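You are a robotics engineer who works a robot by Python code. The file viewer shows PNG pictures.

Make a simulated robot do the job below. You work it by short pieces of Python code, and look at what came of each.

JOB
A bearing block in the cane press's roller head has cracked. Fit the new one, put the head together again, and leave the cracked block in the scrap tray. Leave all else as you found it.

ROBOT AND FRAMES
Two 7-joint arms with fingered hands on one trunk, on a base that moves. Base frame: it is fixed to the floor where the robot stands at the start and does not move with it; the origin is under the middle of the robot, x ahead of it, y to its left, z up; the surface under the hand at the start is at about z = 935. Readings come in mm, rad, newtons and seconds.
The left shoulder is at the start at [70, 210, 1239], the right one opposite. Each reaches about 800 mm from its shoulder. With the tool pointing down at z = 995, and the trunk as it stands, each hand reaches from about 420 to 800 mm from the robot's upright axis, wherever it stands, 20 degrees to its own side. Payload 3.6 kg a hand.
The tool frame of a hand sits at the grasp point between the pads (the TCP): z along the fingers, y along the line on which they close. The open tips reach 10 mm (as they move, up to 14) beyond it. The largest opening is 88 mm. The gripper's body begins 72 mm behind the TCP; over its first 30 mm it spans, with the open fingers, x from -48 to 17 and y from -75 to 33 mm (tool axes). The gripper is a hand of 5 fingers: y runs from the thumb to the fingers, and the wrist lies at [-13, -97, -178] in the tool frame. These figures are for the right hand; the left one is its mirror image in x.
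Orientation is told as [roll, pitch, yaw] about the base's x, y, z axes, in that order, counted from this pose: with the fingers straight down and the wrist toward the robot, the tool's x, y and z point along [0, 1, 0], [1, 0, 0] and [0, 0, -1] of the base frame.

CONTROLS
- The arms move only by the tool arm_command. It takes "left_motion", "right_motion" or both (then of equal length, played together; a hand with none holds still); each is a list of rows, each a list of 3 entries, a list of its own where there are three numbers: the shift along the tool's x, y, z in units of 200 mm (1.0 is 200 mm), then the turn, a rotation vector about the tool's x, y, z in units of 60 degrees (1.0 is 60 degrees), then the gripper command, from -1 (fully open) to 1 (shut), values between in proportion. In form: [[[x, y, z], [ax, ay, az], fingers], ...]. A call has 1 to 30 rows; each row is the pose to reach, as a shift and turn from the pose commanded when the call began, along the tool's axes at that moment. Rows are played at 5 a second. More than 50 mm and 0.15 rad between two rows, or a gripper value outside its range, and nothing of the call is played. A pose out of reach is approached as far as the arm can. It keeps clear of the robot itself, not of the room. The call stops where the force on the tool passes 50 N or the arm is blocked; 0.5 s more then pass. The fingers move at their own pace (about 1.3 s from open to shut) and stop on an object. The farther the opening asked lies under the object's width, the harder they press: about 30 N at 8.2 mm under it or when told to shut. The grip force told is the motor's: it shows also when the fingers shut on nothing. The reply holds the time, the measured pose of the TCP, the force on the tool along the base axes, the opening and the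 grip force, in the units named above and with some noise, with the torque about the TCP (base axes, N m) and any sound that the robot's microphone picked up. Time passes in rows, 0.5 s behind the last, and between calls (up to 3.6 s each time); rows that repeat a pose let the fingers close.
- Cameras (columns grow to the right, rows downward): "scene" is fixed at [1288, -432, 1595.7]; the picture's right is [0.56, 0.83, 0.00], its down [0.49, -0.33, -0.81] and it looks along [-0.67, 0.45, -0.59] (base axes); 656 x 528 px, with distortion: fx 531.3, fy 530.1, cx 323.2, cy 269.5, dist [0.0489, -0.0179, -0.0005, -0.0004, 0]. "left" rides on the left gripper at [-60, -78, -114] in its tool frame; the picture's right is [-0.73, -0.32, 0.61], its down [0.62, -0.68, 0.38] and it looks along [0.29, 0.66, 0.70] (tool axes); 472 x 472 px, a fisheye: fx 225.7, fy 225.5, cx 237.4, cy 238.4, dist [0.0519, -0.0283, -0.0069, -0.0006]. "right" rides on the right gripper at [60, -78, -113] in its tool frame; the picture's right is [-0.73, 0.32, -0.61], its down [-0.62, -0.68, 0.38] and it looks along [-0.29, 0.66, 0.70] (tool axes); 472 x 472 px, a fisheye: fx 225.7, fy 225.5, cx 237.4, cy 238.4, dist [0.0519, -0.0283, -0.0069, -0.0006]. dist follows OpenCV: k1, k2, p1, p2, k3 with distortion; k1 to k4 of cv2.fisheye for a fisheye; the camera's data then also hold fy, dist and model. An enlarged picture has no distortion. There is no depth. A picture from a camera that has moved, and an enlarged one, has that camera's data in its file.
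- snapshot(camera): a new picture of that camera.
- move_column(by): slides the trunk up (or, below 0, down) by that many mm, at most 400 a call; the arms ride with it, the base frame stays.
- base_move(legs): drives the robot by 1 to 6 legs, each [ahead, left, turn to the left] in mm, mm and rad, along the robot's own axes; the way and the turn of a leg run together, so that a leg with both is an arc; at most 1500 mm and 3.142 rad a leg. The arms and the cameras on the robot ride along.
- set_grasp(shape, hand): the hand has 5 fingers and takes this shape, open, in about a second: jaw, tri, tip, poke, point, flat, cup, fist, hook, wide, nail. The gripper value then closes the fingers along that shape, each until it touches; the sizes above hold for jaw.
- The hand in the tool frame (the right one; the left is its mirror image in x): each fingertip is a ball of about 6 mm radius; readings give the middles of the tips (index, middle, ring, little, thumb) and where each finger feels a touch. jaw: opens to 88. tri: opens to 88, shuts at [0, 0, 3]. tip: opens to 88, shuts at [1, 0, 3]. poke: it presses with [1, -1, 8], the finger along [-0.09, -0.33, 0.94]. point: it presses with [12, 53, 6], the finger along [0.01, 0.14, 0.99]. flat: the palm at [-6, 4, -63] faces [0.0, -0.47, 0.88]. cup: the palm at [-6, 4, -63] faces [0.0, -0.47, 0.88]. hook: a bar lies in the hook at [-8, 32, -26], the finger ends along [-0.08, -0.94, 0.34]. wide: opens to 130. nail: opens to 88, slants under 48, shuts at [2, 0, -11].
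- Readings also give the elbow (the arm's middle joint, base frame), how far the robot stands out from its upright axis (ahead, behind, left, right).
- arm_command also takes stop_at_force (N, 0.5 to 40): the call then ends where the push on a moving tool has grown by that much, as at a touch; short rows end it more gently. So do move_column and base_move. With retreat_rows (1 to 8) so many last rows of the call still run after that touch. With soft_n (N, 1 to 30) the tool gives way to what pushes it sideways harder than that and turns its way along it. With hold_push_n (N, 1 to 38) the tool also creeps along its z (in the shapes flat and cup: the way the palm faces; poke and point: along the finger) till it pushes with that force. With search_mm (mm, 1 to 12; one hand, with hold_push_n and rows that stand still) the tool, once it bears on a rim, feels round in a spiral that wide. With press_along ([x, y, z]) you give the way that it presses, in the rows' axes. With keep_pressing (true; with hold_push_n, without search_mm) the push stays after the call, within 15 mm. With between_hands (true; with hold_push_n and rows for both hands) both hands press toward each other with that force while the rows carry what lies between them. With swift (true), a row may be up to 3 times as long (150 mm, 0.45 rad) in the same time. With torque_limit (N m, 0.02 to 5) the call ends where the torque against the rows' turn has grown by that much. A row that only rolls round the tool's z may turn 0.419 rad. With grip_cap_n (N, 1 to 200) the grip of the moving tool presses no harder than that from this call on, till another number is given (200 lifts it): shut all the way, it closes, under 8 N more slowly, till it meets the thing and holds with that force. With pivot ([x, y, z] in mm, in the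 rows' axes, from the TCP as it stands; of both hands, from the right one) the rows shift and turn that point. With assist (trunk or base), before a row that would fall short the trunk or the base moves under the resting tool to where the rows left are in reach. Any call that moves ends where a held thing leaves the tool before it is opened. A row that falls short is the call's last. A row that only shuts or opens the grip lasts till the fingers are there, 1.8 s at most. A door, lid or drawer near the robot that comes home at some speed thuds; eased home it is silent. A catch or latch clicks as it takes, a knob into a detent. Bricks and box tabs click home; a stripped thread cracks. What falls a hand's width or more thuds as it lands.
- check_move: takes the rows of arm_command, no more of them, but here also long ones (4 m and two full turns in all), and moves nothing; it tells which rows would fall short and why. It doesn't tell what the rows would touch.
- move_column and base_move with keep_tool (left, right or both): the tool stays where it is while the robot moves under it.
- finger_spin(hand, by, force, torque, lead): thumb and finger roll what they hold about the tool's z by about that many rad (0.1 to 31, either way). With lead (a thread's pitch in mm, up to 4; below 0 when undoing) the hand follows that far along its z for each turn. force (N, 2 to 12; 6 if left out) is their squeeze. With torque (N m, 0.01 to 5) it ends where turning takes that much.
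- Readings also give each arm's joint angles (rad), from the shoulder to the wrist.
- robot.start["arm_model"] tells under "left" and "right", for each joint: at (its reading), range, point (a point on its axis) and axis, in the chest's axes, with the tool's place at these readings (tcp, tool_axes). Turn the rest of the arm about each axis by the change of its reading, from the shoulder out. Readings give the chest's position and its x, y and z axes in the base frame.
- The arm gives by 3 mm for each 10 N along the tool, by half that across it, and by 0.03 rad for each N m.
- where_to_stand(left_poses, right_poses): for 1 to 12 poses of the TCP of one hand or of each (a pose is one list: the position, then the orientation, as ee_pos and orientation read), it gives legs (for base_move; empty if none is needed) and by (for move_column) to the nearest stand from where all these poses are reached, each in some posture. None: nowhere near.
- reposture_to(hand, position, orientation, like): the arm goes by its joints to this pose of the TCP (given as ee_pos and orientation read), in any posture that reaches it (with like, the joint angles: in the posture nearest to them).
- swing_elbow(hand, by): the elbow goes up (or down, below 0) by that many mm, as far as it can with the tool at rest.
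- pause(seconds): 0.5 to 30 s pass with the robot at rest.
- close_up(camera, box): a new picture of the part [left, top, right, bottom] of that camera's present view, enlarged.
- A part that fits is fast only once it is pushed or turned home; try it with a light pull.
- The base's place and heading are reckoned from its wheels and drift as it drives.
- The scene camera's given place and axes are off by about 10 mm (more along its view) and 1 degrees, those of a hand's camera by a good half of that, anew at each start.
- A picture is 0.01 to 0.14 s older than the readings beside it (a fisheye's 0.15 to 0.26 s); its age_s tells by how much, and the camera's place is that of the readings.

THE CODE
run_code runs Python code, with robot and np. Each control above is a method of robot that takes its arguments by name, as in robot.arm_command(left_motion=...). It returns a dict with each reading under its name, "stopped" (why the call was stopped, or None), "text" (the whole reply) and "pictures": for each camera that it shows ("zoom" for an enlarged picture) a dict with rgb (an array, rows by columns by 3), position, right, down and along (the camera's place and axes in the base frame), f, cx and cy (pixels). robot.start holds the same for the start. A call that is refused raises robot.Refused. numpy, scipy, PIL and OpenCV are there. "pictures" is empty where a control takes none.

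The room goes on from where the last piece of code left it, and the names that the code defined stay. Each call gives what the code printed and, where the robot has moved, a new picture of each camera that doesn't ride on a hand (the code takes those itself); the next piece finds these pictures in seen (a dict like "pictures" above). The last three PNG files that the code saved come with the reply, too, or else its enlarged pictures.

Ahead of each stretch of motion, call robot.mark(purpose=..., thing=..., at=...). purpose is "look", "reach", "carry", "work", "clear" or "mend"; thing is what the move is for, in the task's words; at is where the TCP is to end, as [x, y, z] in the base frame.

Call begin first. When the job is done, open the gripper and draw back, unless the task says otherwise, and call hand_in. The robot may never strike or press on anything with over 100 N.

Request:
begin()

```text
The code runs in /workdir/runs/start0.
t: 0.0
left_ee_pos: [479.4, 270.2, 1297.8]
left_orientation: [0.0, 0.0, 0.002]
left_force: [1.0, -0.1, -0.1]
left_ft_torque: [-0.01, 0.0, 0.0]
left_finger_gap: 87.7
left_gripper_force: 0.0
left_shape: jaw
left_fingertips: [[-5.3, 49.4, 2.1], [9.3, 49.3, 3.5], [23.3, 50.6, -0.1], [35.7, 48.1, -16.0], [-0.3, -50.2, 0.1]]
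left_joint angles: [-0.201, 2.25, 0.625, 1.897, 1.902, -1.133, 0.721]
left_elbow: [134.6, 439.2, 1434.0]
right_ee_pos: [573.8, -133.5, 1347.1]
right_orientation: [-0.001, 0.003, -0.001]
right_force: [0.5, 0.2, 0.3]
right_ft_torque: [0.02, 0.0, 0.02]
right_finger_gap: 87.8
right_gripper_force: 0.1
right_shape: jaw
right_fingertips: [[4.7, 48.8, 2.1], [-9.0, 49.8, 2.6], [-22.6, 50.2, 0.1], [-36.2, 47.3, -15.5], [0.0, -50.8, 1.3]]
right_joint angles: [2.339, 0.524, -1.817, 1.375, -1.429, 1.412, -2.314]
right_elbow: [275.7, -336.9, 1430.4]
trunk travel left (down, up): [-775.0, 165.0]
robot x, y, heading: [-2.5, -3.6, 0.002]
stands out: [638.0, 267.0, 518.0, 412.0]
chest position: [2.2, 0.4, 1238.8]
chest axes: [[1.0, 0.0, -0.0025], [0.0, 1.0, -0.0005], [0.0025, 0.0005, 1.0]]
at 0 s; pictures: scene
```

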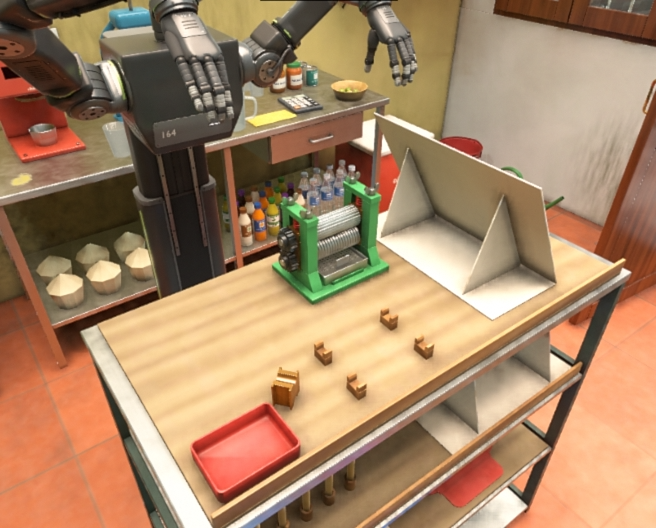

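```python
from PIL import Image
import cv2, json
def save(p,name,scale=1):
    im=Image.fromarray(p['rgb'])
    if scale!=1: im=im.resize((int(im.width*scale),int(im.height*scale)),Image.LANCZOS)
    im.save(name)
r=robot.close_up(camera='scene',box=[260,170,400,310]); z=r['pictures']['zoom']; save(z,'z1.png'); print({k:v for k,v in z.items() if k!='rgb'}, z['rgb'].shape)
r=robot.snapshot(camera='left'); save(r['pictures']['left'],'l.png',2)
r=robot.snapshot(camera='right'); save(r['pictures']['right'],'r.png',2)
print(robot.start.keys()); print(robot.start['arm_model'])
print({k:v for k,v in robot.start['pictures']['scene'].items() if k!='rgb'})
```

```text
{'position': array([1288. , -432. , 1595.7]), 'right': array([0.5562, 0.831 , 0.    ]), 'down': array([ 0.4915, -0.329 , -0.8063]), 'along': array([-0.6701,  0.4485, -0.5914]), 'f': 1999.5, 'cx': 302.3, 'cy': 374.5, 'age_s': 0.019} (527, 656, 3)
dict_keys(['stopped', 'text', 't', 'left_ee_pos', 'left_orientation', 'left_force', 'left_ft_torque', 'left_finger_gap', 'left_gripper_force', 'left_shape', 'left_fingertips', 'left_joint angles', 'left_elbow', 'right_ee_pos', 'right_orientation', 'right_force', 'right_ft_torque', 'right_finger_gap', 'right_gripper_force', 'right_shape', 'right_fingertips', 'right_joint angles', 'right_elbow', 'trunk travel left (down, up)', 'robot x, y, heading', 'stands out', 'chest position', 'chest axes', 'pictures', 'arm_model'])
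{'left': {'at': [-0.20124, 2.24955, 0.62465, 1.89647, 1.90171, -1.13254, 0.721], 'range': [[-1.15192, 2.96706], [-0.40143, 2.56563], [-2.56563, 2.56563], [0.03491, 2.51327], [-2.86234, 2.86234], [-1.41372, 1.41372], [-3.00197, 3.00197]], 'point': [[66.9, 141.7, 0.4], [66.9, 209.6, 0.4], [78.3, 281.2, 57.1], [130.7, 437.6, 197.7], [216.8, 400.0, 224.2], [375.0, 281.8, 238.8], [408.3, 281.8, 195.0]], 'axis': [[0.0, -1.0, -0.0005], [0.9803, 0.0001, -0.1975], [-0.124, -0.778, -0.6159], [0.4486, 0.5097, -0.7342], [-0.7989, 0.597, -0.0737], [-0.5247, -0.7516, -0.3998], [-0.6053, -0.0009, 0.796]], 'slides': [False, False, False, False, False, False, False], 'tcp': [472.7, 269.4, 61.4], 'tool_axes': [[-0.001, 1.0, 0.0004], [1.0, 0.001, 0.0044], [0.0044, 0.0004, -1.0]]}, 'right': {'at': [2.33944, 0.5243, -1.81619, 1.37497, -1.43012, 1.41162, -2.315], 'range': [[-1.15192, 2.96706], [-0.40143, 2.56563], [-2.56563, 2.56563], [0.03491, 2.51327], [-2.86234, 2.86234], [-1.41372, 1.41372], [-3.00197, 3.00197]], 'point': [[66.9, -143.0, 0.2], [66.9, -211.0, 0.2], [124.0, -257.1, 55.7], [272.4, -340.2, 190.0], [345.8, -291.6, 232.3], [470.2, -147.8, 287.5], [503.5, -147.8, 243.7]], 'axis': [[0.0, -1.0, -0.0005], [0.697, 0.0004, -0.7171], [0.6207, -0.501, 0.6031], [-0.5889, 0.2099, 0.7805], [0.6285, 0.7261, 0.2789], [-0.5857, 0.6777, -0.4446], [0.605, 0.0005, -0.7963]], 'slides': [False, False, False, False, False, False, False], 'tcp': [567.8, -135.1, 110.1], 'tool_axes': [[0.0, 1.0, 0.0006], [1.0, 0.0, 0.0039], [0.0039, 0.0006, -1.0]]}}
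{'position': array([1288. , -432. , 1595.7]), 'right': array([0.5562, 0.831 , 0.    ]), 'down': array([ 0.4915, -0.329 , -0.8063]), 'along': array([-0.6701,  0.4485, -0.5914]), 'f': 531.3, 'cx': 323.2, 'cy': 269.5, 'fy': 530.1, 'dist': array([ 0.0489, -0.0179, -0.0005, -0.0004,  0.    ]), 'model': 'radial', 'age_s': 0.019}
at 0 s; pictures: z1.png, l.png, r.png
```

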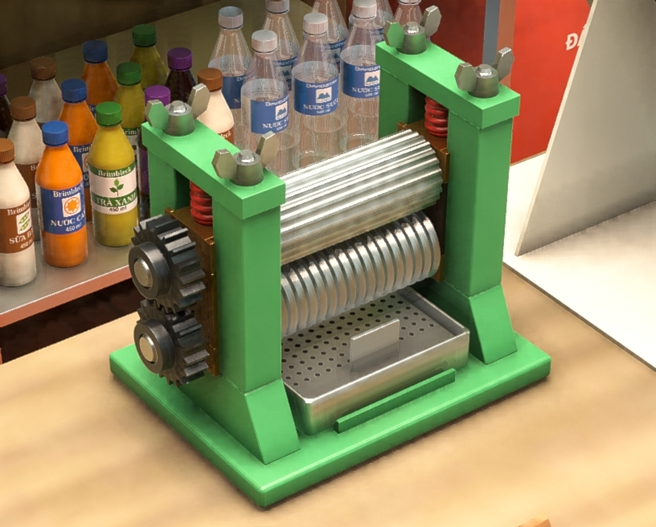

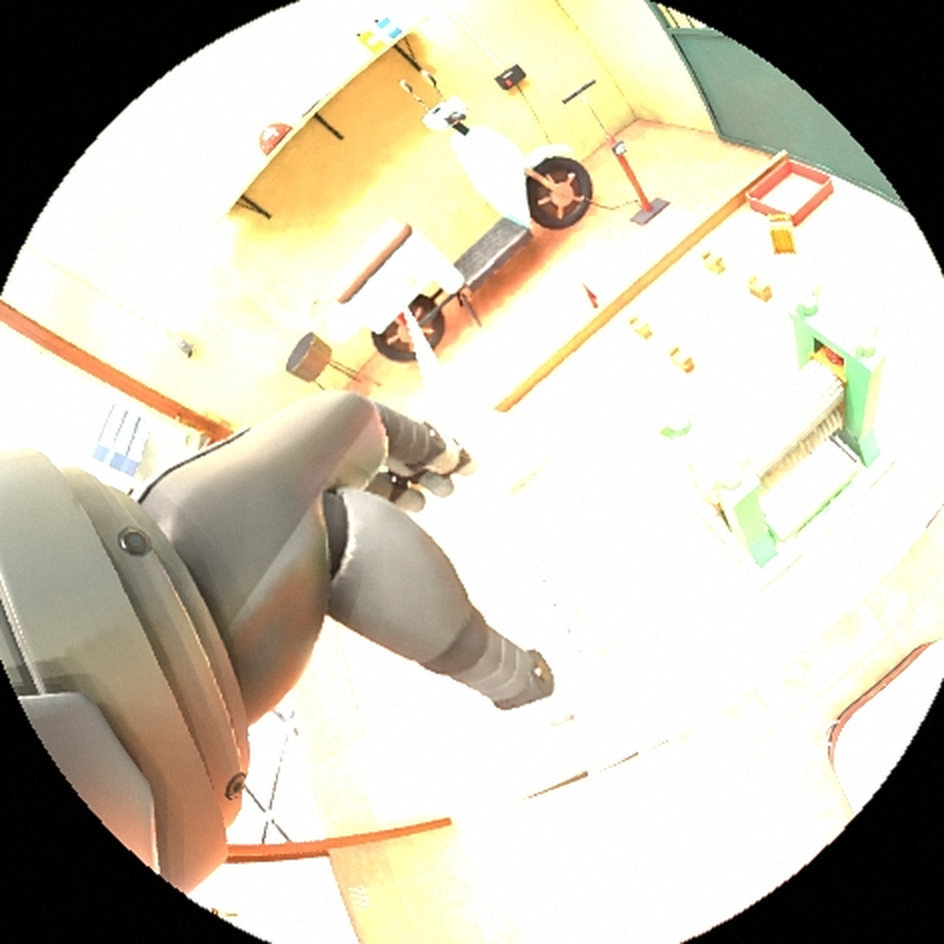

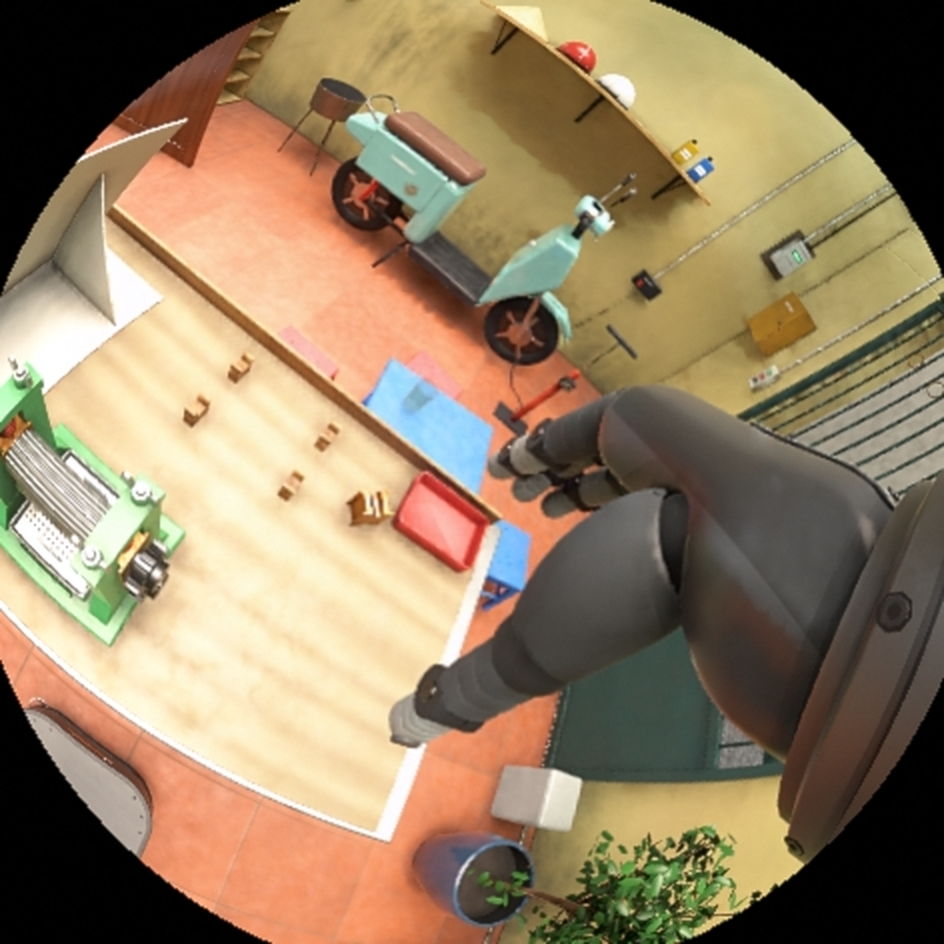

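```python
def zoom(cam,box,name):
    r=robot.close_up(camera=cam,box=box); z=r['pictures']['zoom']; save(z,name); return z
za=zoom('scene',[270,190,340,280],'z1.png')
zb=zoom('scene',[325,170,395,260],'z2.png')
zc=zoom('scene',[255,355,325,420],'z3.png')
```

```text
at 0 s; pictures: z1.png, z2.png, z3.png
```

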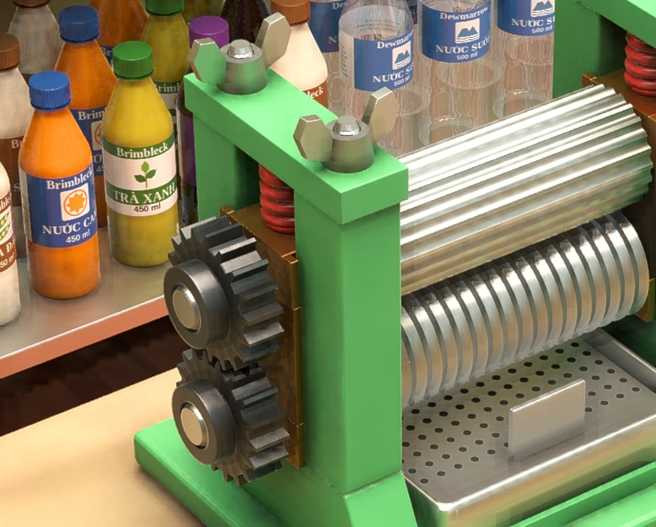

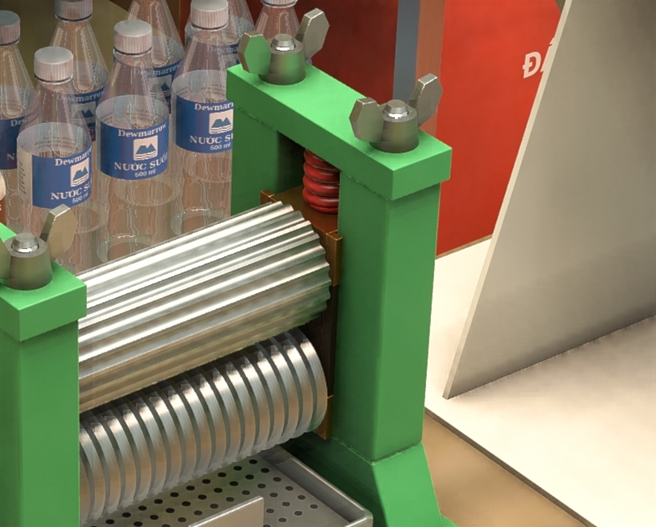

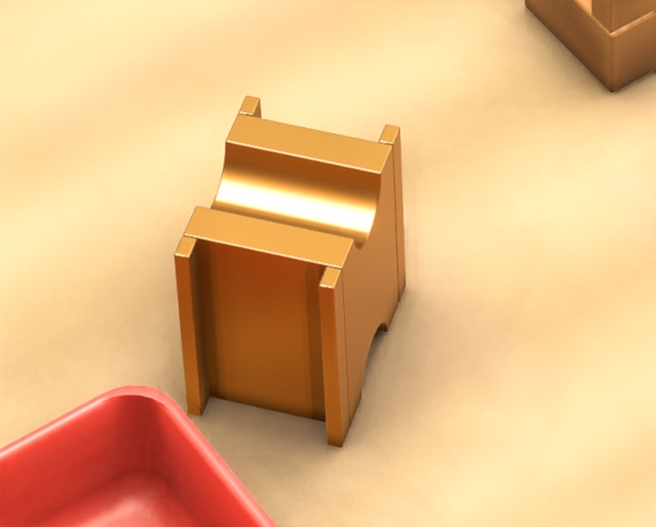

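```python
zd=zoom('scene',[300,295,450,410],'z1.png')
ze=zoom('right',[0,170,110,330],'z2.png')
zf=zoom('right',[160,230,210,275],'z3.png')
```

```text
at 0 s; pictures: z1.png, z2.png, z3.png
```

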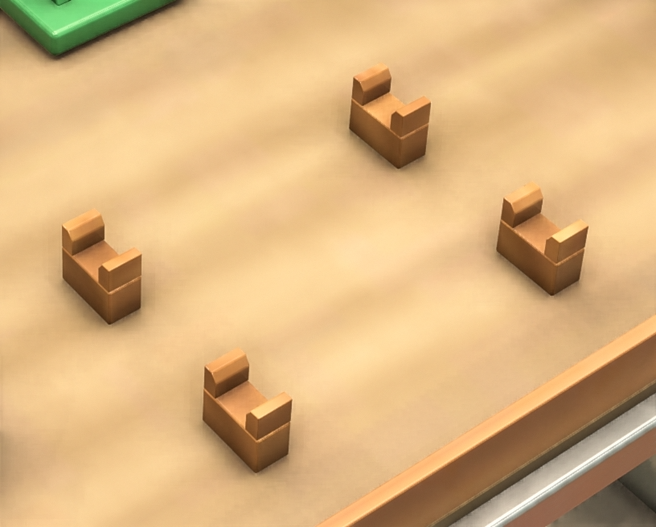

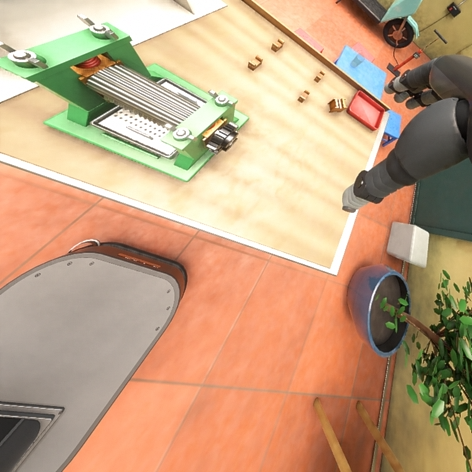

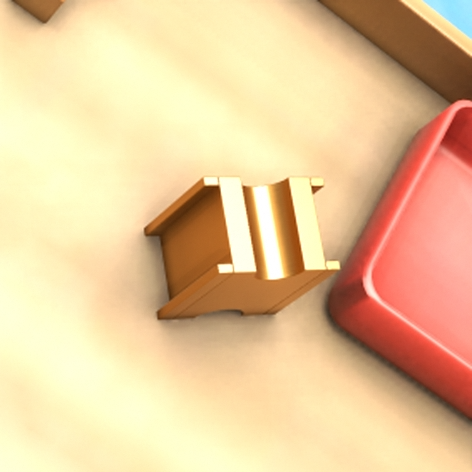

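```python
def ray(p,u,v):
    f=p['f']; fy=p.get('fy',f); 
    K=np.array([[f,0,p['cx']],[0,fy,p['cy']],[0,0,1.]])
    m=p.get('model')
    pt=np.array([[[u,v]]],float)
    if m is None or 'dist' not in p:
        x,y=(u-p['cx'])/f,(v-p['cy'])/fy; d=np.array([x,y,1.])
    elif m=='radial':
        x,y=cv2.undistortPoints(pt,K,np.array(p['dist']))[0,0]; d=np.array([x,y,1.])
    else:
        xd,yd=(u-p['cx'])/f,(v-p['cy'])/fy; td=np.hypot(xd,yd); k=p['dist']; t=td
        for i in range(30):
            g=t*(1+k[0]*t**2+k[1]*t**4+k[2]*t**6+k[3]*t**8)-td
            dg=1+3*k[0]*t**2+5*k[1]*t**4+7*k[2]*t**6+9*k[3]*t**8
            t-=g/dg
        d=np.array([np.sin(t)*xd/max(td,1e-9),np.sin(t)*yd/max(td,1e-9),np.cos(t)])
    w=d[0]*np.array(p['right'])+d[1]*np.array(p['down'])+d[2]*np.array(p['along'])
    return np.array(p['position'],float), w/np.linalg.norm(w)
def proj(p,X):
    X=np.array(X,float)-p['position']; c=np.array([X@p['right'],X@p['down'],X@p['along']])
    f=p['f']; fy=p.get('fy',f); m=p.get('model')
    if m is None or 'dist' not in p:
        return np.array([p['cx']+f*c[0]/c[2],p['cy']+fy*c[1]/c[2]])
    if m=='radial':
        K=np.array([[f,0,p['cx']],[0,fy,p['cy']],[0,0,1.]])
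        return cv2.projectPoints(c.reshape(1,1,3),np.zeros(3),np.zeros(3),K,np.array(p['dist']))[0][0,0]
    r=np.hypot(c[0],c[1]); t=np.arctan2(r,c[2]); k=p['dist']
    td=t*(1+k[0]*t**2+k[1]*t**4+k[2]*t**6+k[3]*t**8)
    return np.array([p['cx']+f*td*c[0]/r,p['cy']+fy*td*c[1]/r])
def onz(p,u,v,z):
    o,d=ray(p,u,v); return o+d*(z-o[2])/d[2]
def onplane(p,u,v,P,n):
    o,d=ray(p,u,v); n=np.array(n,float); return o+d*((np.array(P)-o)@n)/(d@n)
def tri(*obs):
    A=np.zeros((3,3));b=np.zeros(3); R=[]
    for p,u,v in obs:
        o,d=ray(p,u,v); M=np.eye(3)-np.outer(d,d); A+=M;b+=M@o; R.append((o,M))
    X=np.linalg.solve(A,b); return X.round(1),[round(float(np.linalg.norm(M@(X-o))),1) for o,M in R]
np.set_printoptions(precision=2,suppress=True,linewidth=160)
S0=robot.start['pictures']['scene']
R0=robot.snapshot(camera='right')['pictures']['right']; L0=robot.snapshot(camera='left')['pictures']['left']
print({k:v for k,v in R0.items() if k!='rgb'})
print({k:v for k,v in ze.items() if k!='rgb'})
for n,(u,v) in dict(tabNL=(97,325),tabFR=(213,524),tabFL=(625,266),boardA=(494,319),boardB=(556,283),boardC=(378,240),base1=(311,303),base2=(389,267),base3=(273,268),newb=(285,400),tray=(245,455),c1=(323,358),c2=(356,392),c3=(388,323),c4=(423,353)).items():
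    print(n,onz(S0,u,v,935))
z1=zoom('scene',[360,100,570,330],'z1.png')
z2=zoom('left',[170,150,330,330],'z2.png')
z3=zoom('right',[0,40,120,200],'z3.png')
```

```text
{'position': array([ 498.1,  -75.2, 1459.2]), 'right': array([ 0.32, -0.73,  0.61]), 'down': array([-0.68, -0.62, -0.38]), 'along': array([ 0.66, -0.29, -0.7 ]), 'f': 225.7, 'cx': 237.4, 'cy': 238.4, 'fy': 225.5, 'dist': array([ 0.05, -0.03, -0.01, -0.  ]), 'model': 'fisheye', 'age_s': 0.185}
{'position': array([ 498.1,  -75.2, 1459.2]), 'right': array([ 0.32, -0.73,  0.61]), 'down': array([-0.68, -0.62, -0.38]), 'along': array([ 0.66, -0.29, -0.7 ]), 'f': 176.9, 'cx': 379.1, 'cy': 92.5, 'age_s': 0.185}
tabNL [ 452.54 -369.68  935.  ]
tabFR [ 914.49 -349.27  935.  ]
tabFL [880.81 600.97 935.  ]
boardA [845.37 245.98 935.  ]
boardB [838.91 433.35 935.  ]
boardC [514.24 235.82 935.  ]
base1 [617.56 -11.69 935.  ]
base2 [609.35 189.68 935.  ]
base3 [476.02 -15.97 935.  ]
newb [ 794.74 -174.04  935.  ]
tray [ 848.09 -270.89  935.  ]
c1 [752.48 -73.98 935.  ]
c2 [843.86 -71.73 935.  ]
c3 [745.1   75.37 935.  ]
c4 [838.42  76.35 935.  ]
at 0 s; pictures: z1.png, z2.png, z3.png
```

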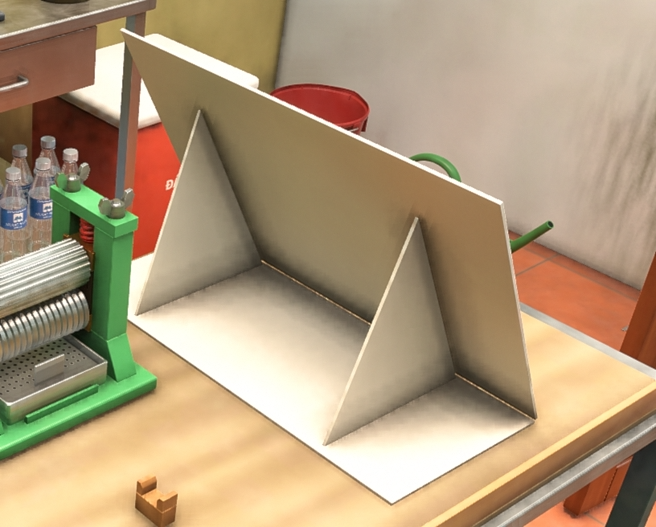

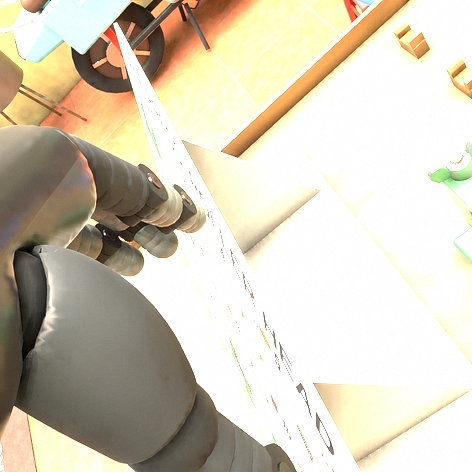

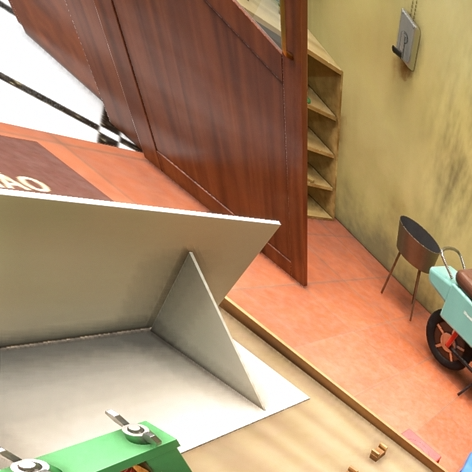

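```python
z1=zoom('scene',[280,215,315,275],'z1.png')
z2=zoom('scene',[345,190,380,255],'z2.png')
z3=zoom('right',[35,235,100,320],'z3.png')
```

```text
at 0 s; pictures: z1.png, z2.png, z3.png
```

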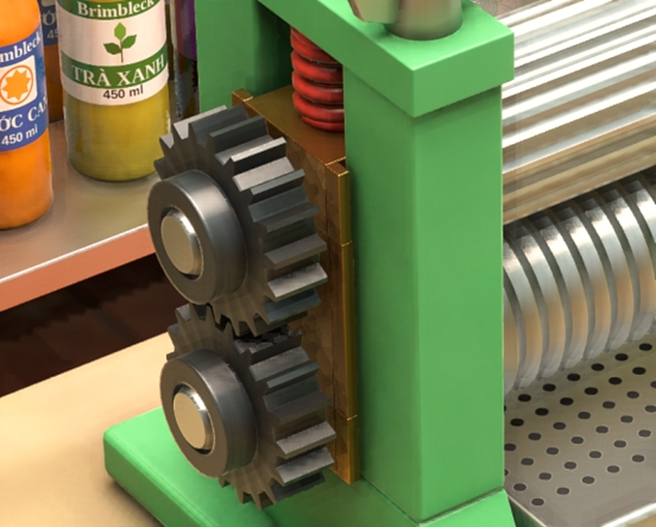

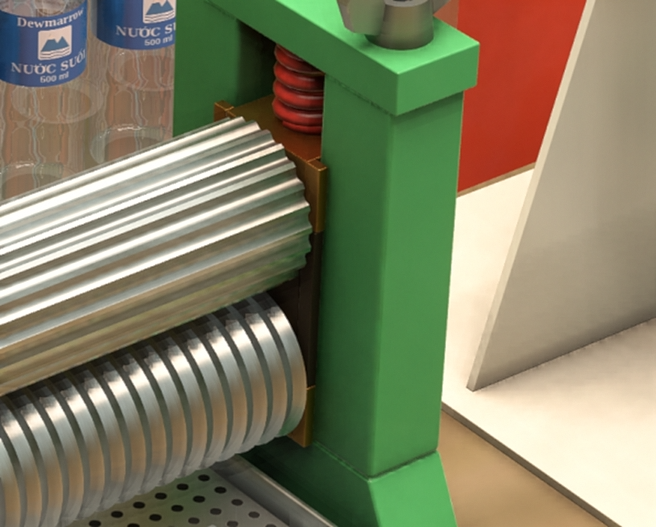

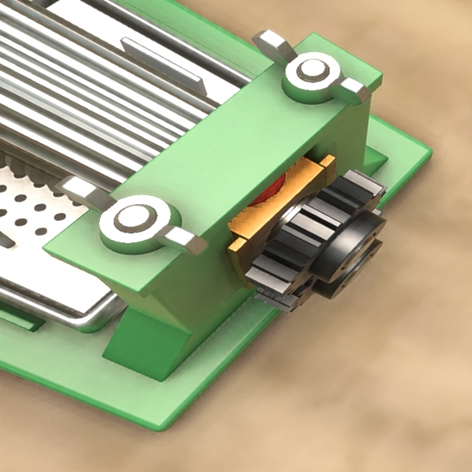

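```python
z1=zoom('right',[0,175,50,255],'z1.png')
z2=zoom('left',[330,140,450,290],'z2.png')
z3=zoom('left',[390,150,445,215],'z3.png')
```

```text
at 0 s; pictures: z1.png, z2.png, z3.png
```

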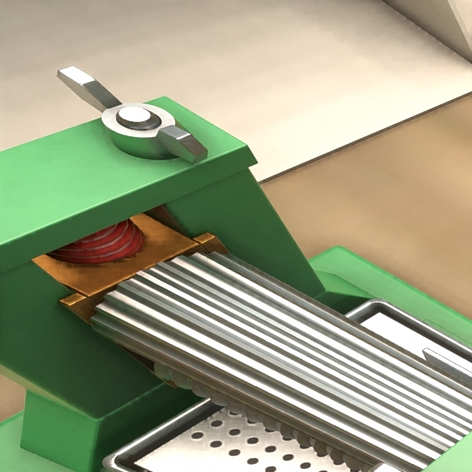

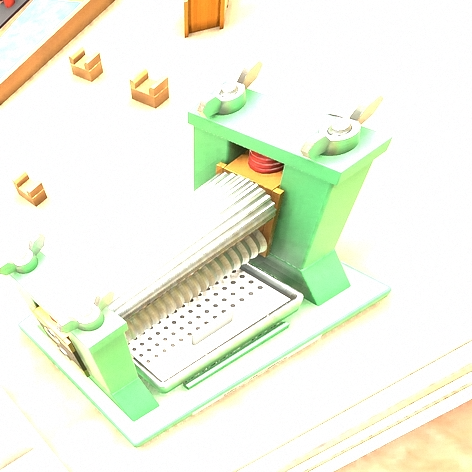

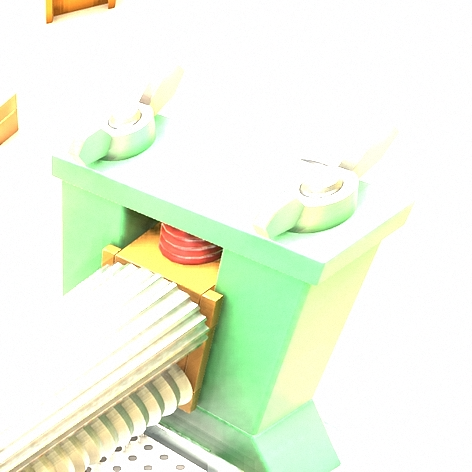

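```python
LZ=z2; LZ3=z3; RZl=z1
zz=zoom('left',[345,235,385,275],'z1.png')
RZr=zoom('right',[35,235,100,320],'z3.png')
# stud tops
print('R-near',tri((za,240,47),(RZr,128,214),(LZ3,320,183)))
print('R-far',tri((za,346,123),(RZr,312,67),(LZ3,124,115)))
print('L-far',tri((zb,396,105),(RZl,137,114)))
for n,u,v in [('Ln',283,40),('Lf',396,105)]:
    for zt in (1110,1115,1120,1125): print(n,onz(zb,u,v,zt))
z2=zoom('left',[150,130,350,350],'z2.png')
```

```text
R-near (array([ 529.4,   11.5, 1118.1]), [8.4, 4.0, 4.8])
R-far (array([ 589.9,   12.8, 1119. ]), [8.3, 4.0, 4.7])
L-far (array([ 583.1,  157.4, 1124.5]), [6.8, 6.8])
Ln [ 506.32  162.22 1110.  ]
Ln [ 514.37  156.11 1115.  ]
Ln [ 522.42  149.99 1120.  ]
Ln [ 530.46  143.87 1125.  ]
Lf [ 566.12  165.03 1110.  ]
Lf [ 573.55  158.88 1115.  ]
Lf [ 580.98  152.73 1120.  ]
Lf [ 588.41  146.59 1125.  ]
at 0 s; pictures: z1.png, z3.png, z2.png
```

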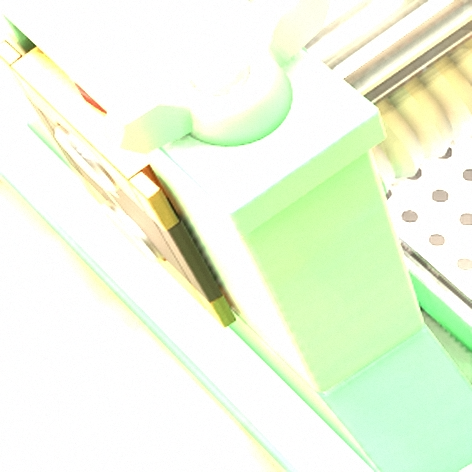

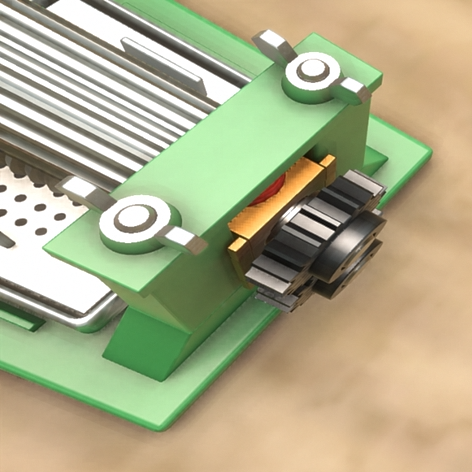

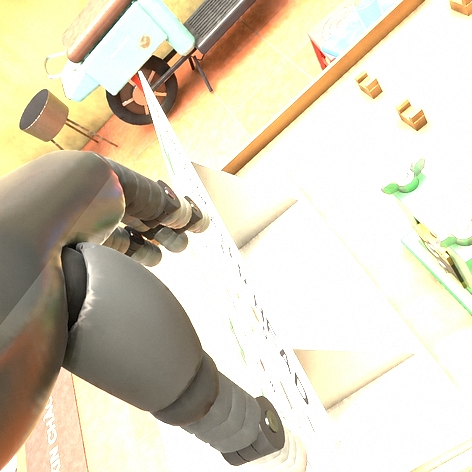

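```python
from scipy.spatial.transform import Rotation as Rot
R00=np.array([[0,1,0],[1,0,0],[0,0,-1.]]).T  # columns tool x,y,z in base
def Rof(o): return Rot.from_euler('xyz',o).as_matrix()@R00
def oof(R): return Rot.from_matrix(R@R00.T).as_euler('xyz')
print(onplane(S0,541,188,[839,0,0],[1,0,0]), onplane(S0,375,114,[514,0,0],[1,0,0]))
ST=dict(robot.start)
CMD={h:(np.array(ST[h+'_ee_pos'],float),Rof(ST[h+'_orientation'])) for h in('left','right')}
print(CMD)
CAM={'left':dict(p=np.array([-60,-78,-114.]),along=np.array([0.29,0.66,0.70])),'right':dict(p=np.array([60,-78,-113.]),along=np.array([-0.29,0.66,0.70]))}
for P,o in [([500,560,1200],[0,0,-1.0]),([520,600,1150],[0,0,-1.2]),([480,560,1200],[0,0,-0.8]),([520,520,1200],[0,0,-1.1])]:
    R=Rof(o); print(P,o,np.array(P)+R@CAM['left']['p'],R@CAM['left']['along'], robot.where_to_stand(left_poses=[P+o])['text'])
```

```text
[ 839.    291.91 1190.23] [ 514.    205.08 1232.92]
{'left': (array([ 479.4,  270.2, 1297.8]), array([[-0.,  1.,  0.],
       [ 1.,  0.,  0.],
       [ 0.,  0., -1.]])), 'right': (array([ 573.8, -133.5, 1347.1]), array([[ 0.,  1., -0.],
       [ 1., -0., -0.],
       [-0., -0., -1.]]))}
[500, 560, 1200] [0, 0, -1.0] [ 407.37  593.22 1314.  ] [ 0.6 -0.4 -0.7] legs: [[75.0, 75.0, 0.0]]
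by: 100.0
[520, 600, 1150] [0, 0, -1.2] [ 435.81  650.96 1264.  ] [ 0.51 -0.51 -0.7 ] legs: [[75.0, 225.0, 0.0]]
by: 0.0
[480, 560, 1200] [0, 0, -0.8] [ 382.62  574.15 1314.  ] [ 0.67 -0.27 -0.7 ] legs: [[75.0, 75.0, 0.0]]
by: 0.0
[520, 520, 1200] [0, 0, -1.1] [ 431.15  562.3  1314.  ] [ 0.56 -0.46 -0.7 ] legs: [[75.0, 75.0, 0.0]]
by: 100.0
at 0 s; pictures: scene
```

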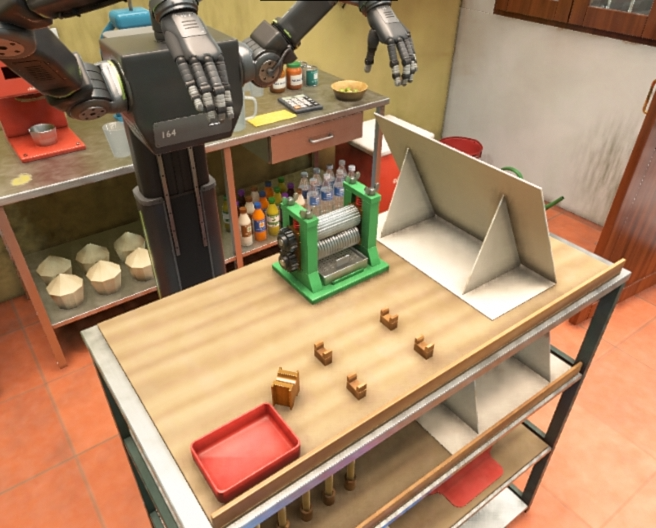

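```python
from scipy.spatial.transform import Slerp
GRIP={'left':-1.0,'right':-1.0}
def meas(h,r=None):
    r=r or ST; return np.array(r[h+'_ee_pos'],float),Rof(r[h+'_orientation'])
def row(h,P,R,g):
    P0,R0_=CMD[h]
    return [list(map(float,R0_.T@(np.array(P,float)-P0)/200)),list(map(float,Rot.from_matrix(R0_.T@R).as_rotvec()/(np.pi/3))),float(np.clip(g,-1,1))]
def ang(Ra,Rb): return np.linalg.norm(Rot.from_matrix(Ra.T@Rb).as_rotvec())
def chk(h,P,o):
    R=Rof(o) if np.shape(o)==(3,) else o
    return robot.check_move(**{h+'_motion':[row(h,P,R,-1)]})['text']
for P,o in [([450,560,1280],[0,0,-0.4]),([480,560,1250],[0,0,-0.5]),([480,600,1280],[0,0,-0.3]),([480,600,1250],[0,0,0]),([520,600,1280],[0,0,-0.3]),([500,600,1280],[-0.3,0,0])]:
    R=Rof(o); print(P,o,np.array(P)+R@CAM['left']['p'],R@CAM['left']['along'],chk('left',P,o))
```

```text
[450, 560, 1280] [0, 0, -0.4] [ 354.79  535.11 1394.  ] [ 0.72  0.01 -0.7 ] every row is in reach
left fingertips at the last pose, as now bent (base frame): [[492.0, 536.0, 1279.0], [498.0, 549.0, 1278.0], [504.0, 562.0, 1281.0], [507.0, 574.0, 1297.0], [403.0, 579.0, 1280.0]]
[480, 560, 1250] [0, 0, -0.5] [ 382.78  544.74 1364.  ] [ 0.72 -0.06 -0.7 ] every row is in reach
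left fingertips at the last pose, as now bent (base frame): [[519.0, 532.0, 1249.0], [527.0, 544.0, 1248.0], [534.0, 556.0, 1251.0], [538.0, 568.0, 1267.0], [435.0, 584.0, 1250.0]]
[480, 600, 1280] [0, 0, -0.3] [ 387.75  565.73 1394.  ] [ 0.72  0.08 -0.7 ] every row is in reach
left fingertips at the last pose, as now bent (base frame): [[524.0, 581.0, 1279.0], [529.0, 594.0, 1278.0], [533.0, 607.0, 1281.0], [535.0, 620.0, 1297.0], [431.0, 615.0, 1280.0]]
[480, 600, 1250] [0, 0, 0] [ 402.  540. 1364.] [ 0.66  0.29 -0.7 ] every row is in reach
left fingertips at the last pose, as now bent (base frame): [[528.0, 595.0, 1249.0], [529.0, 609.0, 1248.0], [529.0, 623.0, 1251.0], [527.0, 636.0, 1267.0], [429.0, 600.0, 1250.0]]
[520, 600, 1280] [0, 0, -0.3] [ 427.75  565.73 1394.  ] [ 0.72  0.08 -0.7 ] left hand would fall short: row 1 (row 1: joint 6 at its end (1 is at the shoulder); short by 8.0 mm and 0.0 rad; the last pose is in reach with the trunk moved by 50.0 mm; with assist the robot looks for a place from which the rows are in reach)
left fingertips at the last pose, as now bent (base frame): [[564.0, 581.0, 1279.0], [569.0, 594.0, 1278.0], [573.0, 607.0, 1281.0], [575.0, 620.0, 1297.0], [471.0, 615.0, 1280.0]]
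[500, 600, 1280] [-0.3, 0, 0] [ 422.    576.37 1406.64] [ 0.66  0.07 -0.75] left hand would fall short: row 1 (row 1: joint 5, 6 at its end (1 is at the shoulder); short by 7.0 mm and 0.0 rad; the last pose is in reach with the trunk moved by 50.0 mm; with assist the robot looks for a place from which the rows are in reach)
left fingertips at the last pose, as now bent (base frame): [[548.0, 594.0, 1280.0], [549.0, 608.0, 1275.0], [549.0, 622.0, 1274.0], [547.0, 639.0, 1285.0], [449.0, 600.0, 1280.0]]
at 0 s; pictures: scene
```

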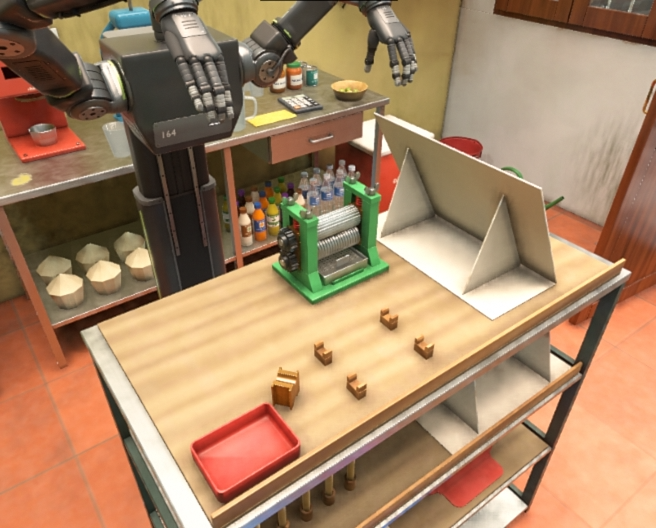

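```python
def asR(o): return Rof(o) if np.shape(o)==(3,) else np.array(o)
def path(h,wps,step=35,astep=0.12,n=None,ease=True,blend=0):
    """wps: list of (P,R,g); returns list of (P,R,g) samples along the polyline"""
    P0,R0_=CMD[h]; pts=[(P0,R0_,GRIP[h])]
    for w in wps:
        P=np.array(w[0],float); R=pts[-1][1] if len(w)<2 or w[1] is None else asR(w[1]); g=pts[-1][2] if len(w)<3 or w[2] is None else w[2]
        pts.append((P,R,g))
    L=[max(np.linalg.norm(b[0]-a[0])/step,ang(a[1],b[1])/astep,1e-3) for a,b in zip(pts,pts[1:])]
    c=np.r_[0,np.cumsum(L)]; T=c[-1]
    if n is None: n=max(1,int(np.ceil(T*(1.2 if ease and T>2 else 1)-1e-6)))
    out=[]
    def at(s):
        i=int(np.clip(np.searchsorted(c,s-1e-9)-1,0,len(L)-1)); f=np.clip((s-c[i])/L[i],0,1); a,b=pts[i],pts[i+1]
        R=a[1]@Rot.from_rotvec(Rot.from_matrix(a[1].T@b[1]).as_rotvec()*f).as_matrix()
        return (a[0]+(b[0]-a[0])*f,R,a[2]+(b[2]-a[2])*f)
    for k in range(1,n+1):
        u=k/n
        if ease and n>2: u=u-0.6*np.sin(2*np.pi*u)/(2*np.pi)*0.5
        out.append(at(u*T))
    return out
def brief(r,hs=('left','right')):
    s='t=%.1f stopped=%s'%(r['t'],r.get('stopped'))
    for h in hs:
        s+='\n %s pos %s ori %s F %s T %s gap %.1f gf %.1f'%(h,r[h+'_ee_pos'],r[h+'_orientation'],r[h+'_force'],r[h+'_ft_torque'],r[h+'_finger_gap'],r[h+'_gripper_force'])
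    known=set(robot.start.keys())
    for k,v in r.items():
        if k not in known: s+='\n %s: %s'%(k,v)
    print(s)
def upd(r):
    global ST
    ST=r; return r
def sync(h,r=None): CMD[h]=meas(h,r)
def play(left=None,right=None,quiet=False,**kw):
    S={h:s for h,s in(('left',left),('right',right)) if s is not None}
    n=max(len(s) for s in S.values())
    for h in S: S[h]=list(S[h])+[S[h][-1]]*(n-len(S[h]))
    for i in range(0,n,30):
        a={h+'_motion':[row(h,*w) for w in S[h][i:i+30]] for h in S}
        r=upd(robot.arm_command(**a,**kw))
        for h in S:
            w=S[h][i:i+30][-1]; GRIP[h]=w[2]
            if r.get('stopped') or 'hold_push_n' in kw or 'soft_n' in kw or np.linalg.norm(meas(h)[0]-w[0])>6: sync(h)
            else: CMD[h]=(np.array(w[0],float),w[1])
        if r.get('stopped'): break
    if not quiet: brief(r,list(S))
    return r
def go(h,*wps,step=35,astep=0.12,hold=0,n=None,ease=True,**kw):
    s=path(h,wps,step,astep,n,ease); s+= [s[-1]]*hold
    return play(**{h:s},**kw)
def snap(h,name=None,scale=2):
    p=robot.snapshot(camera=h)['pictures'][h]
    if name: save(p,name,scale)
    return p
robot.mark(purpose='look',thing='instruction sheet of the cane press',at=[480,570,1260])
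r=go('left',([480,570,1260],[0,0,-0.45]))
print(r['text'])
L1=snap('left','l.png')
```

```text
t=3.8 stopped=None
 left pos [479.4, 569.4, 1258.7] ori [0.003, 0.001, -0.45] F [0.1, 0.1, -0.2] T [0.0, 0.0, -0.03] gap 87.7 gf 0.0
 left joints allow a turn about the tool's z of: [0.0, -2.094]
t: 3.8
left_ee_pos: [479.4, 569.4, 1258.7]
left_orientation: [0.003, 0.001, -0.45]
left_force: [0.1, 0.1, -0.2]
left_ft_torque: [0.0, 0.0, -0.03]
left_finger_gap: 87.7
left_gripper_force: 0.0
left_shape: jaw
left_fingertips: [[-5.3, 49.4, 2.1], [9.3, 49.3, 3.5], [23.3, 50.6, -0.1], [35.7, 48.1, -16.0], [-0.3, -50.2, 0.1]]
left_joint angles: [-0.415, 1.993, 0.501, 0.932, 2.339, -1.396, -0.841]
left_elbow: [149.2, 483.6, 1355.3]
right_ee_pos: [573.5, -133.1, 1347.0]
right_orientation: [-0.002, 0.003, -0.001]
right_force: [0.3, 0.4, 0.2]
right_ft_torque: [0.0, -0.01, 0.02]
right_finger_gap: 87.8
right_gripper_force: 0.1
right_shape: jaw
right_fingertips: [[4.7, 48.8, 2.1], [-9.0, 49.8, 2.6], [-22.6, 50.2, 0.1], [-36.2, 47.3, -15.5], [0.0, -50.8, 1.3]]
right_joint angles: [2.339, 0.527, -1.817, 1.377, -1.429, 1.412, -2.316]
right_elbow: [273.8, -339.9, 1429.8]
left joints allow a turn about the tool's z of: [0.0, -2.094]
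trunk travel left (down, up): [-775.0, 165.0]
robot x, y, heading: [-2.5, -3.6, 0.002]
stands out: [638.0, 267.0, 680.0, 412.0]
chest position: [2.3, 2.1, 1238.9]
chest axes: [[1.0, 0.0, -0.0025], [0.0, 1.0, -0.0013], [0.0025, 0.0013, 1.0]]
at 4 s; pictures: scene, l.png
```

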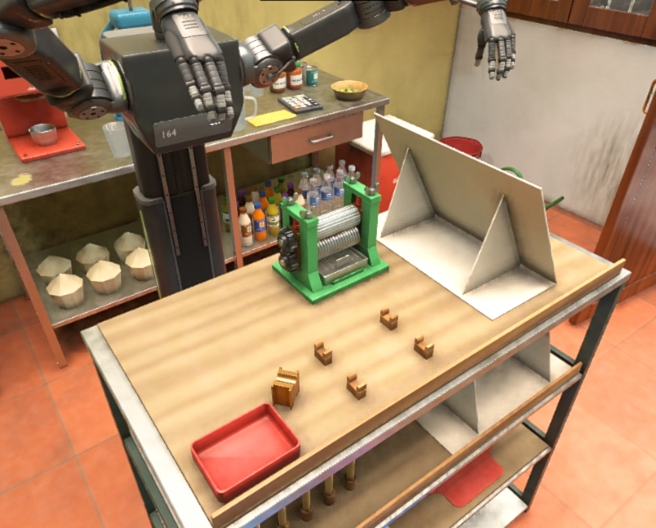

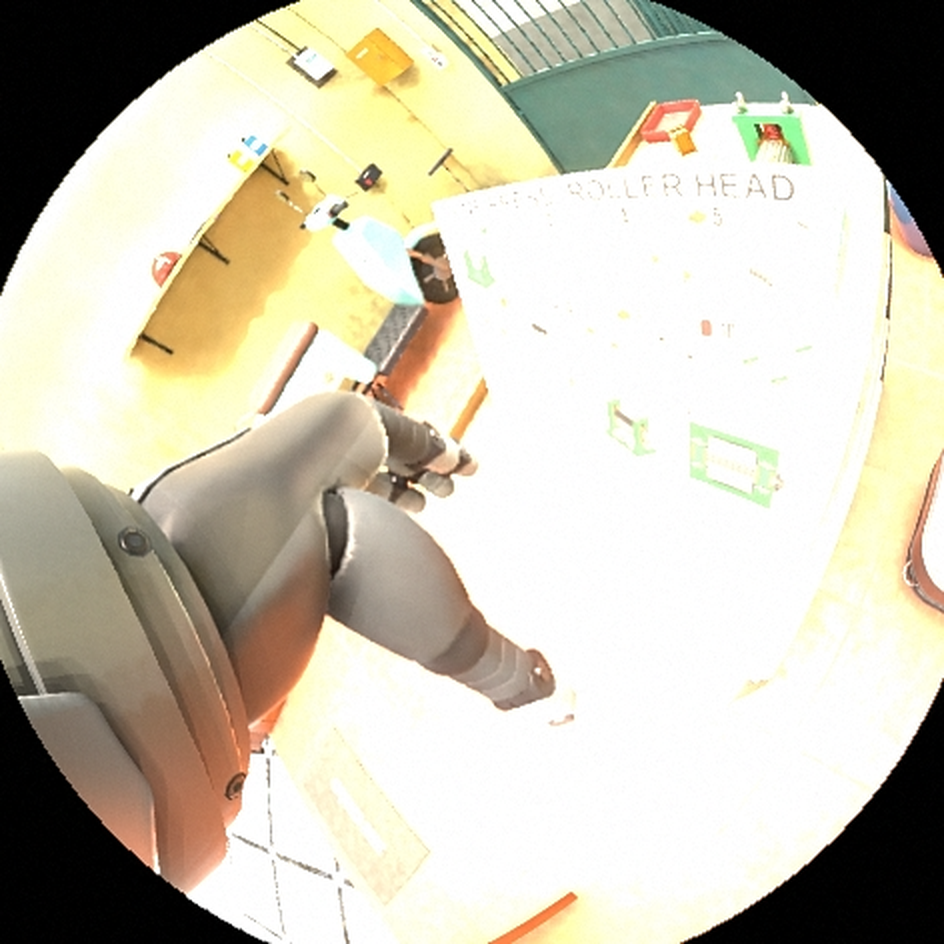

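```python
z1=zoom('left',[215,80,420,285],'z1.png')
z2=zoom('left',[215,90,320,195],'z2.png')
z3=zoom('left',[315,90,420,195],'z3.png')
```

```text
at 4 s; pictures: z1.png, z2.png, z3.png
```

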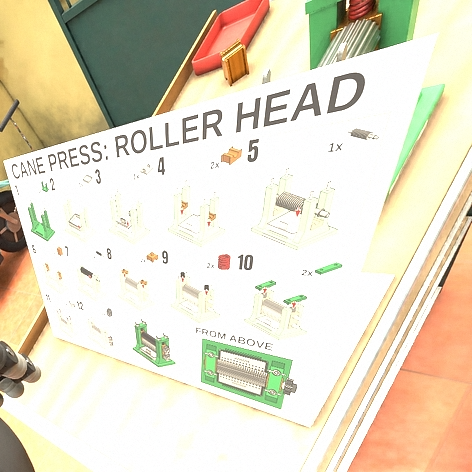

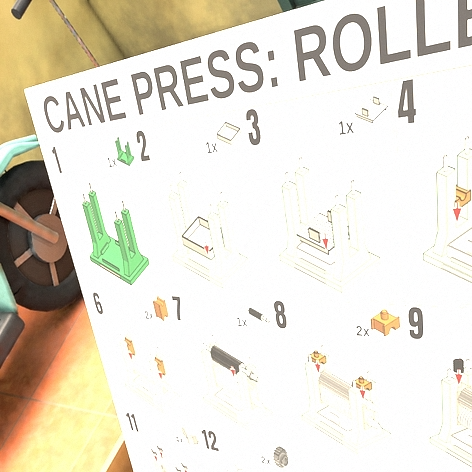

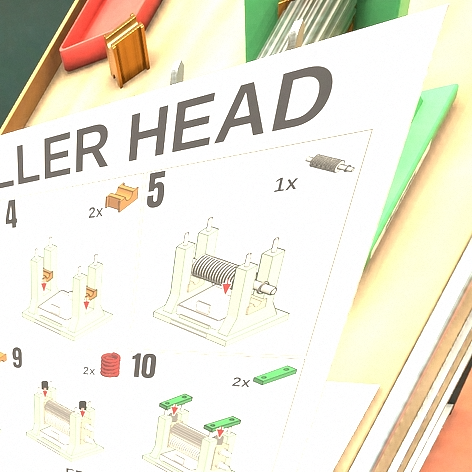

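```python
def projN(p,X):
    c=(X-p['position'])@np.array([p['right'],p['down'],p['along']]).T
    return p['cx']+p['f']*c[...,0]/c[...,2], p['cy']+p.get('fy',p['f'])*c[...,1]/c[...,2], c[...,2]
print(tri((z1,436,38),(S0,375,114)), tri((z1,4,160),(S0,541,188)), tri((z1,54,336),(S0,556,283)))
Zs=[]
for v in range(90,271,28):
    for u in range(215,420,28):
        Zs.append(robot.close_up(camera='left',box=[u-4,v-4,u+38,v+38])['pictures']['zoom'])
print(len(Zs))
```

```text
(array([ 439.3,  272.1, 1193.4]), [5.2, 5.2]) (array([ 847.9,  288. , 1198.5]), [6.8, 6.8]) (array([845.8, 435.5, 941.7]), [8.6, 8.6])
56
at 4 s; pictures: 096_zoom.png, 097_zoom.png, 098_zoom.png
```

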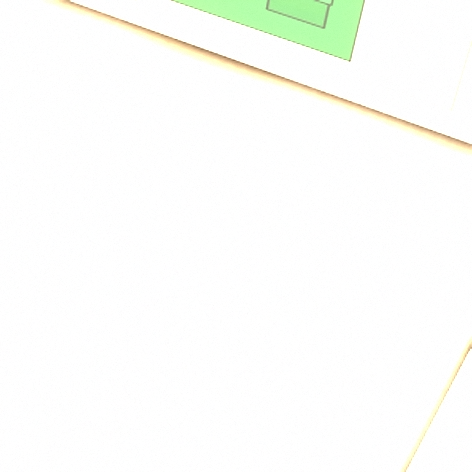

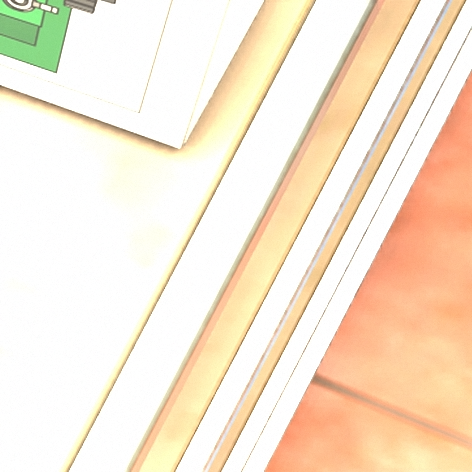

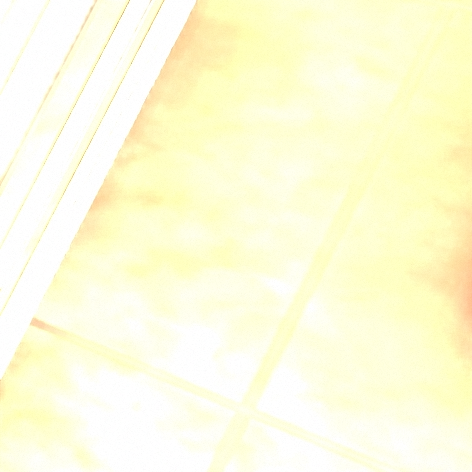

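```python
def mosaic(Zs,O,ex,ey,W,H,s):
    uu,vv=np.meshgrid(np.arange(int(W*s))/s,np.arange(int(H*s))/s)
    X=np.array(O)+uu[...,None]*np.array(ex)+vv[...,None]*np.array(ey)
    out=np.zeros(uu.shape+(3,),np.uint8); best=np.full(uu.shape,1e9)
    for p in Zs:
        h,w=p['rgb'].shape[:2]; u,v,d=projN(p,X)
        sc=np.maximum(abs(u-w/2)/w,abs(v-h/2)/h); m=(sc<0.5)&(d>0)&(sc<best)
        if m.any():
            im=cv2.remap(p['rgb'],u.astype('f'),v.astype('f'),cv2.INTER_CUBIC); out[m]=im[m]; best[m]=sc[m]
    return out
O=np.array([848,288,1198.]); ex=np.array([439.3,272.1,1193.4])-O; ex/=np.linalg.norm(ex); ey=np.array([845.8,435.5,941.7])-O; ey-=ex*(ey@ex); ey/=np.linalg.norm(ey)
M=mosaic(Zs,O-5*ex-5*ey,ex,ey,425,310,5)
g=(255*(M/255.)**2.5).astype(np.uint8)
Image.fromarray(g[:,:]).resize((1400,1021),Image.LANCZOS).save('m.png')
Image.fromarray(g[600:1500,0:1100]).save('m2.png')
Image.fromarray(g[600:1500,1000:2100]).save('m3.png')
```

```text
at 4 s; pictures: m.png, m2.png, m3.png
```

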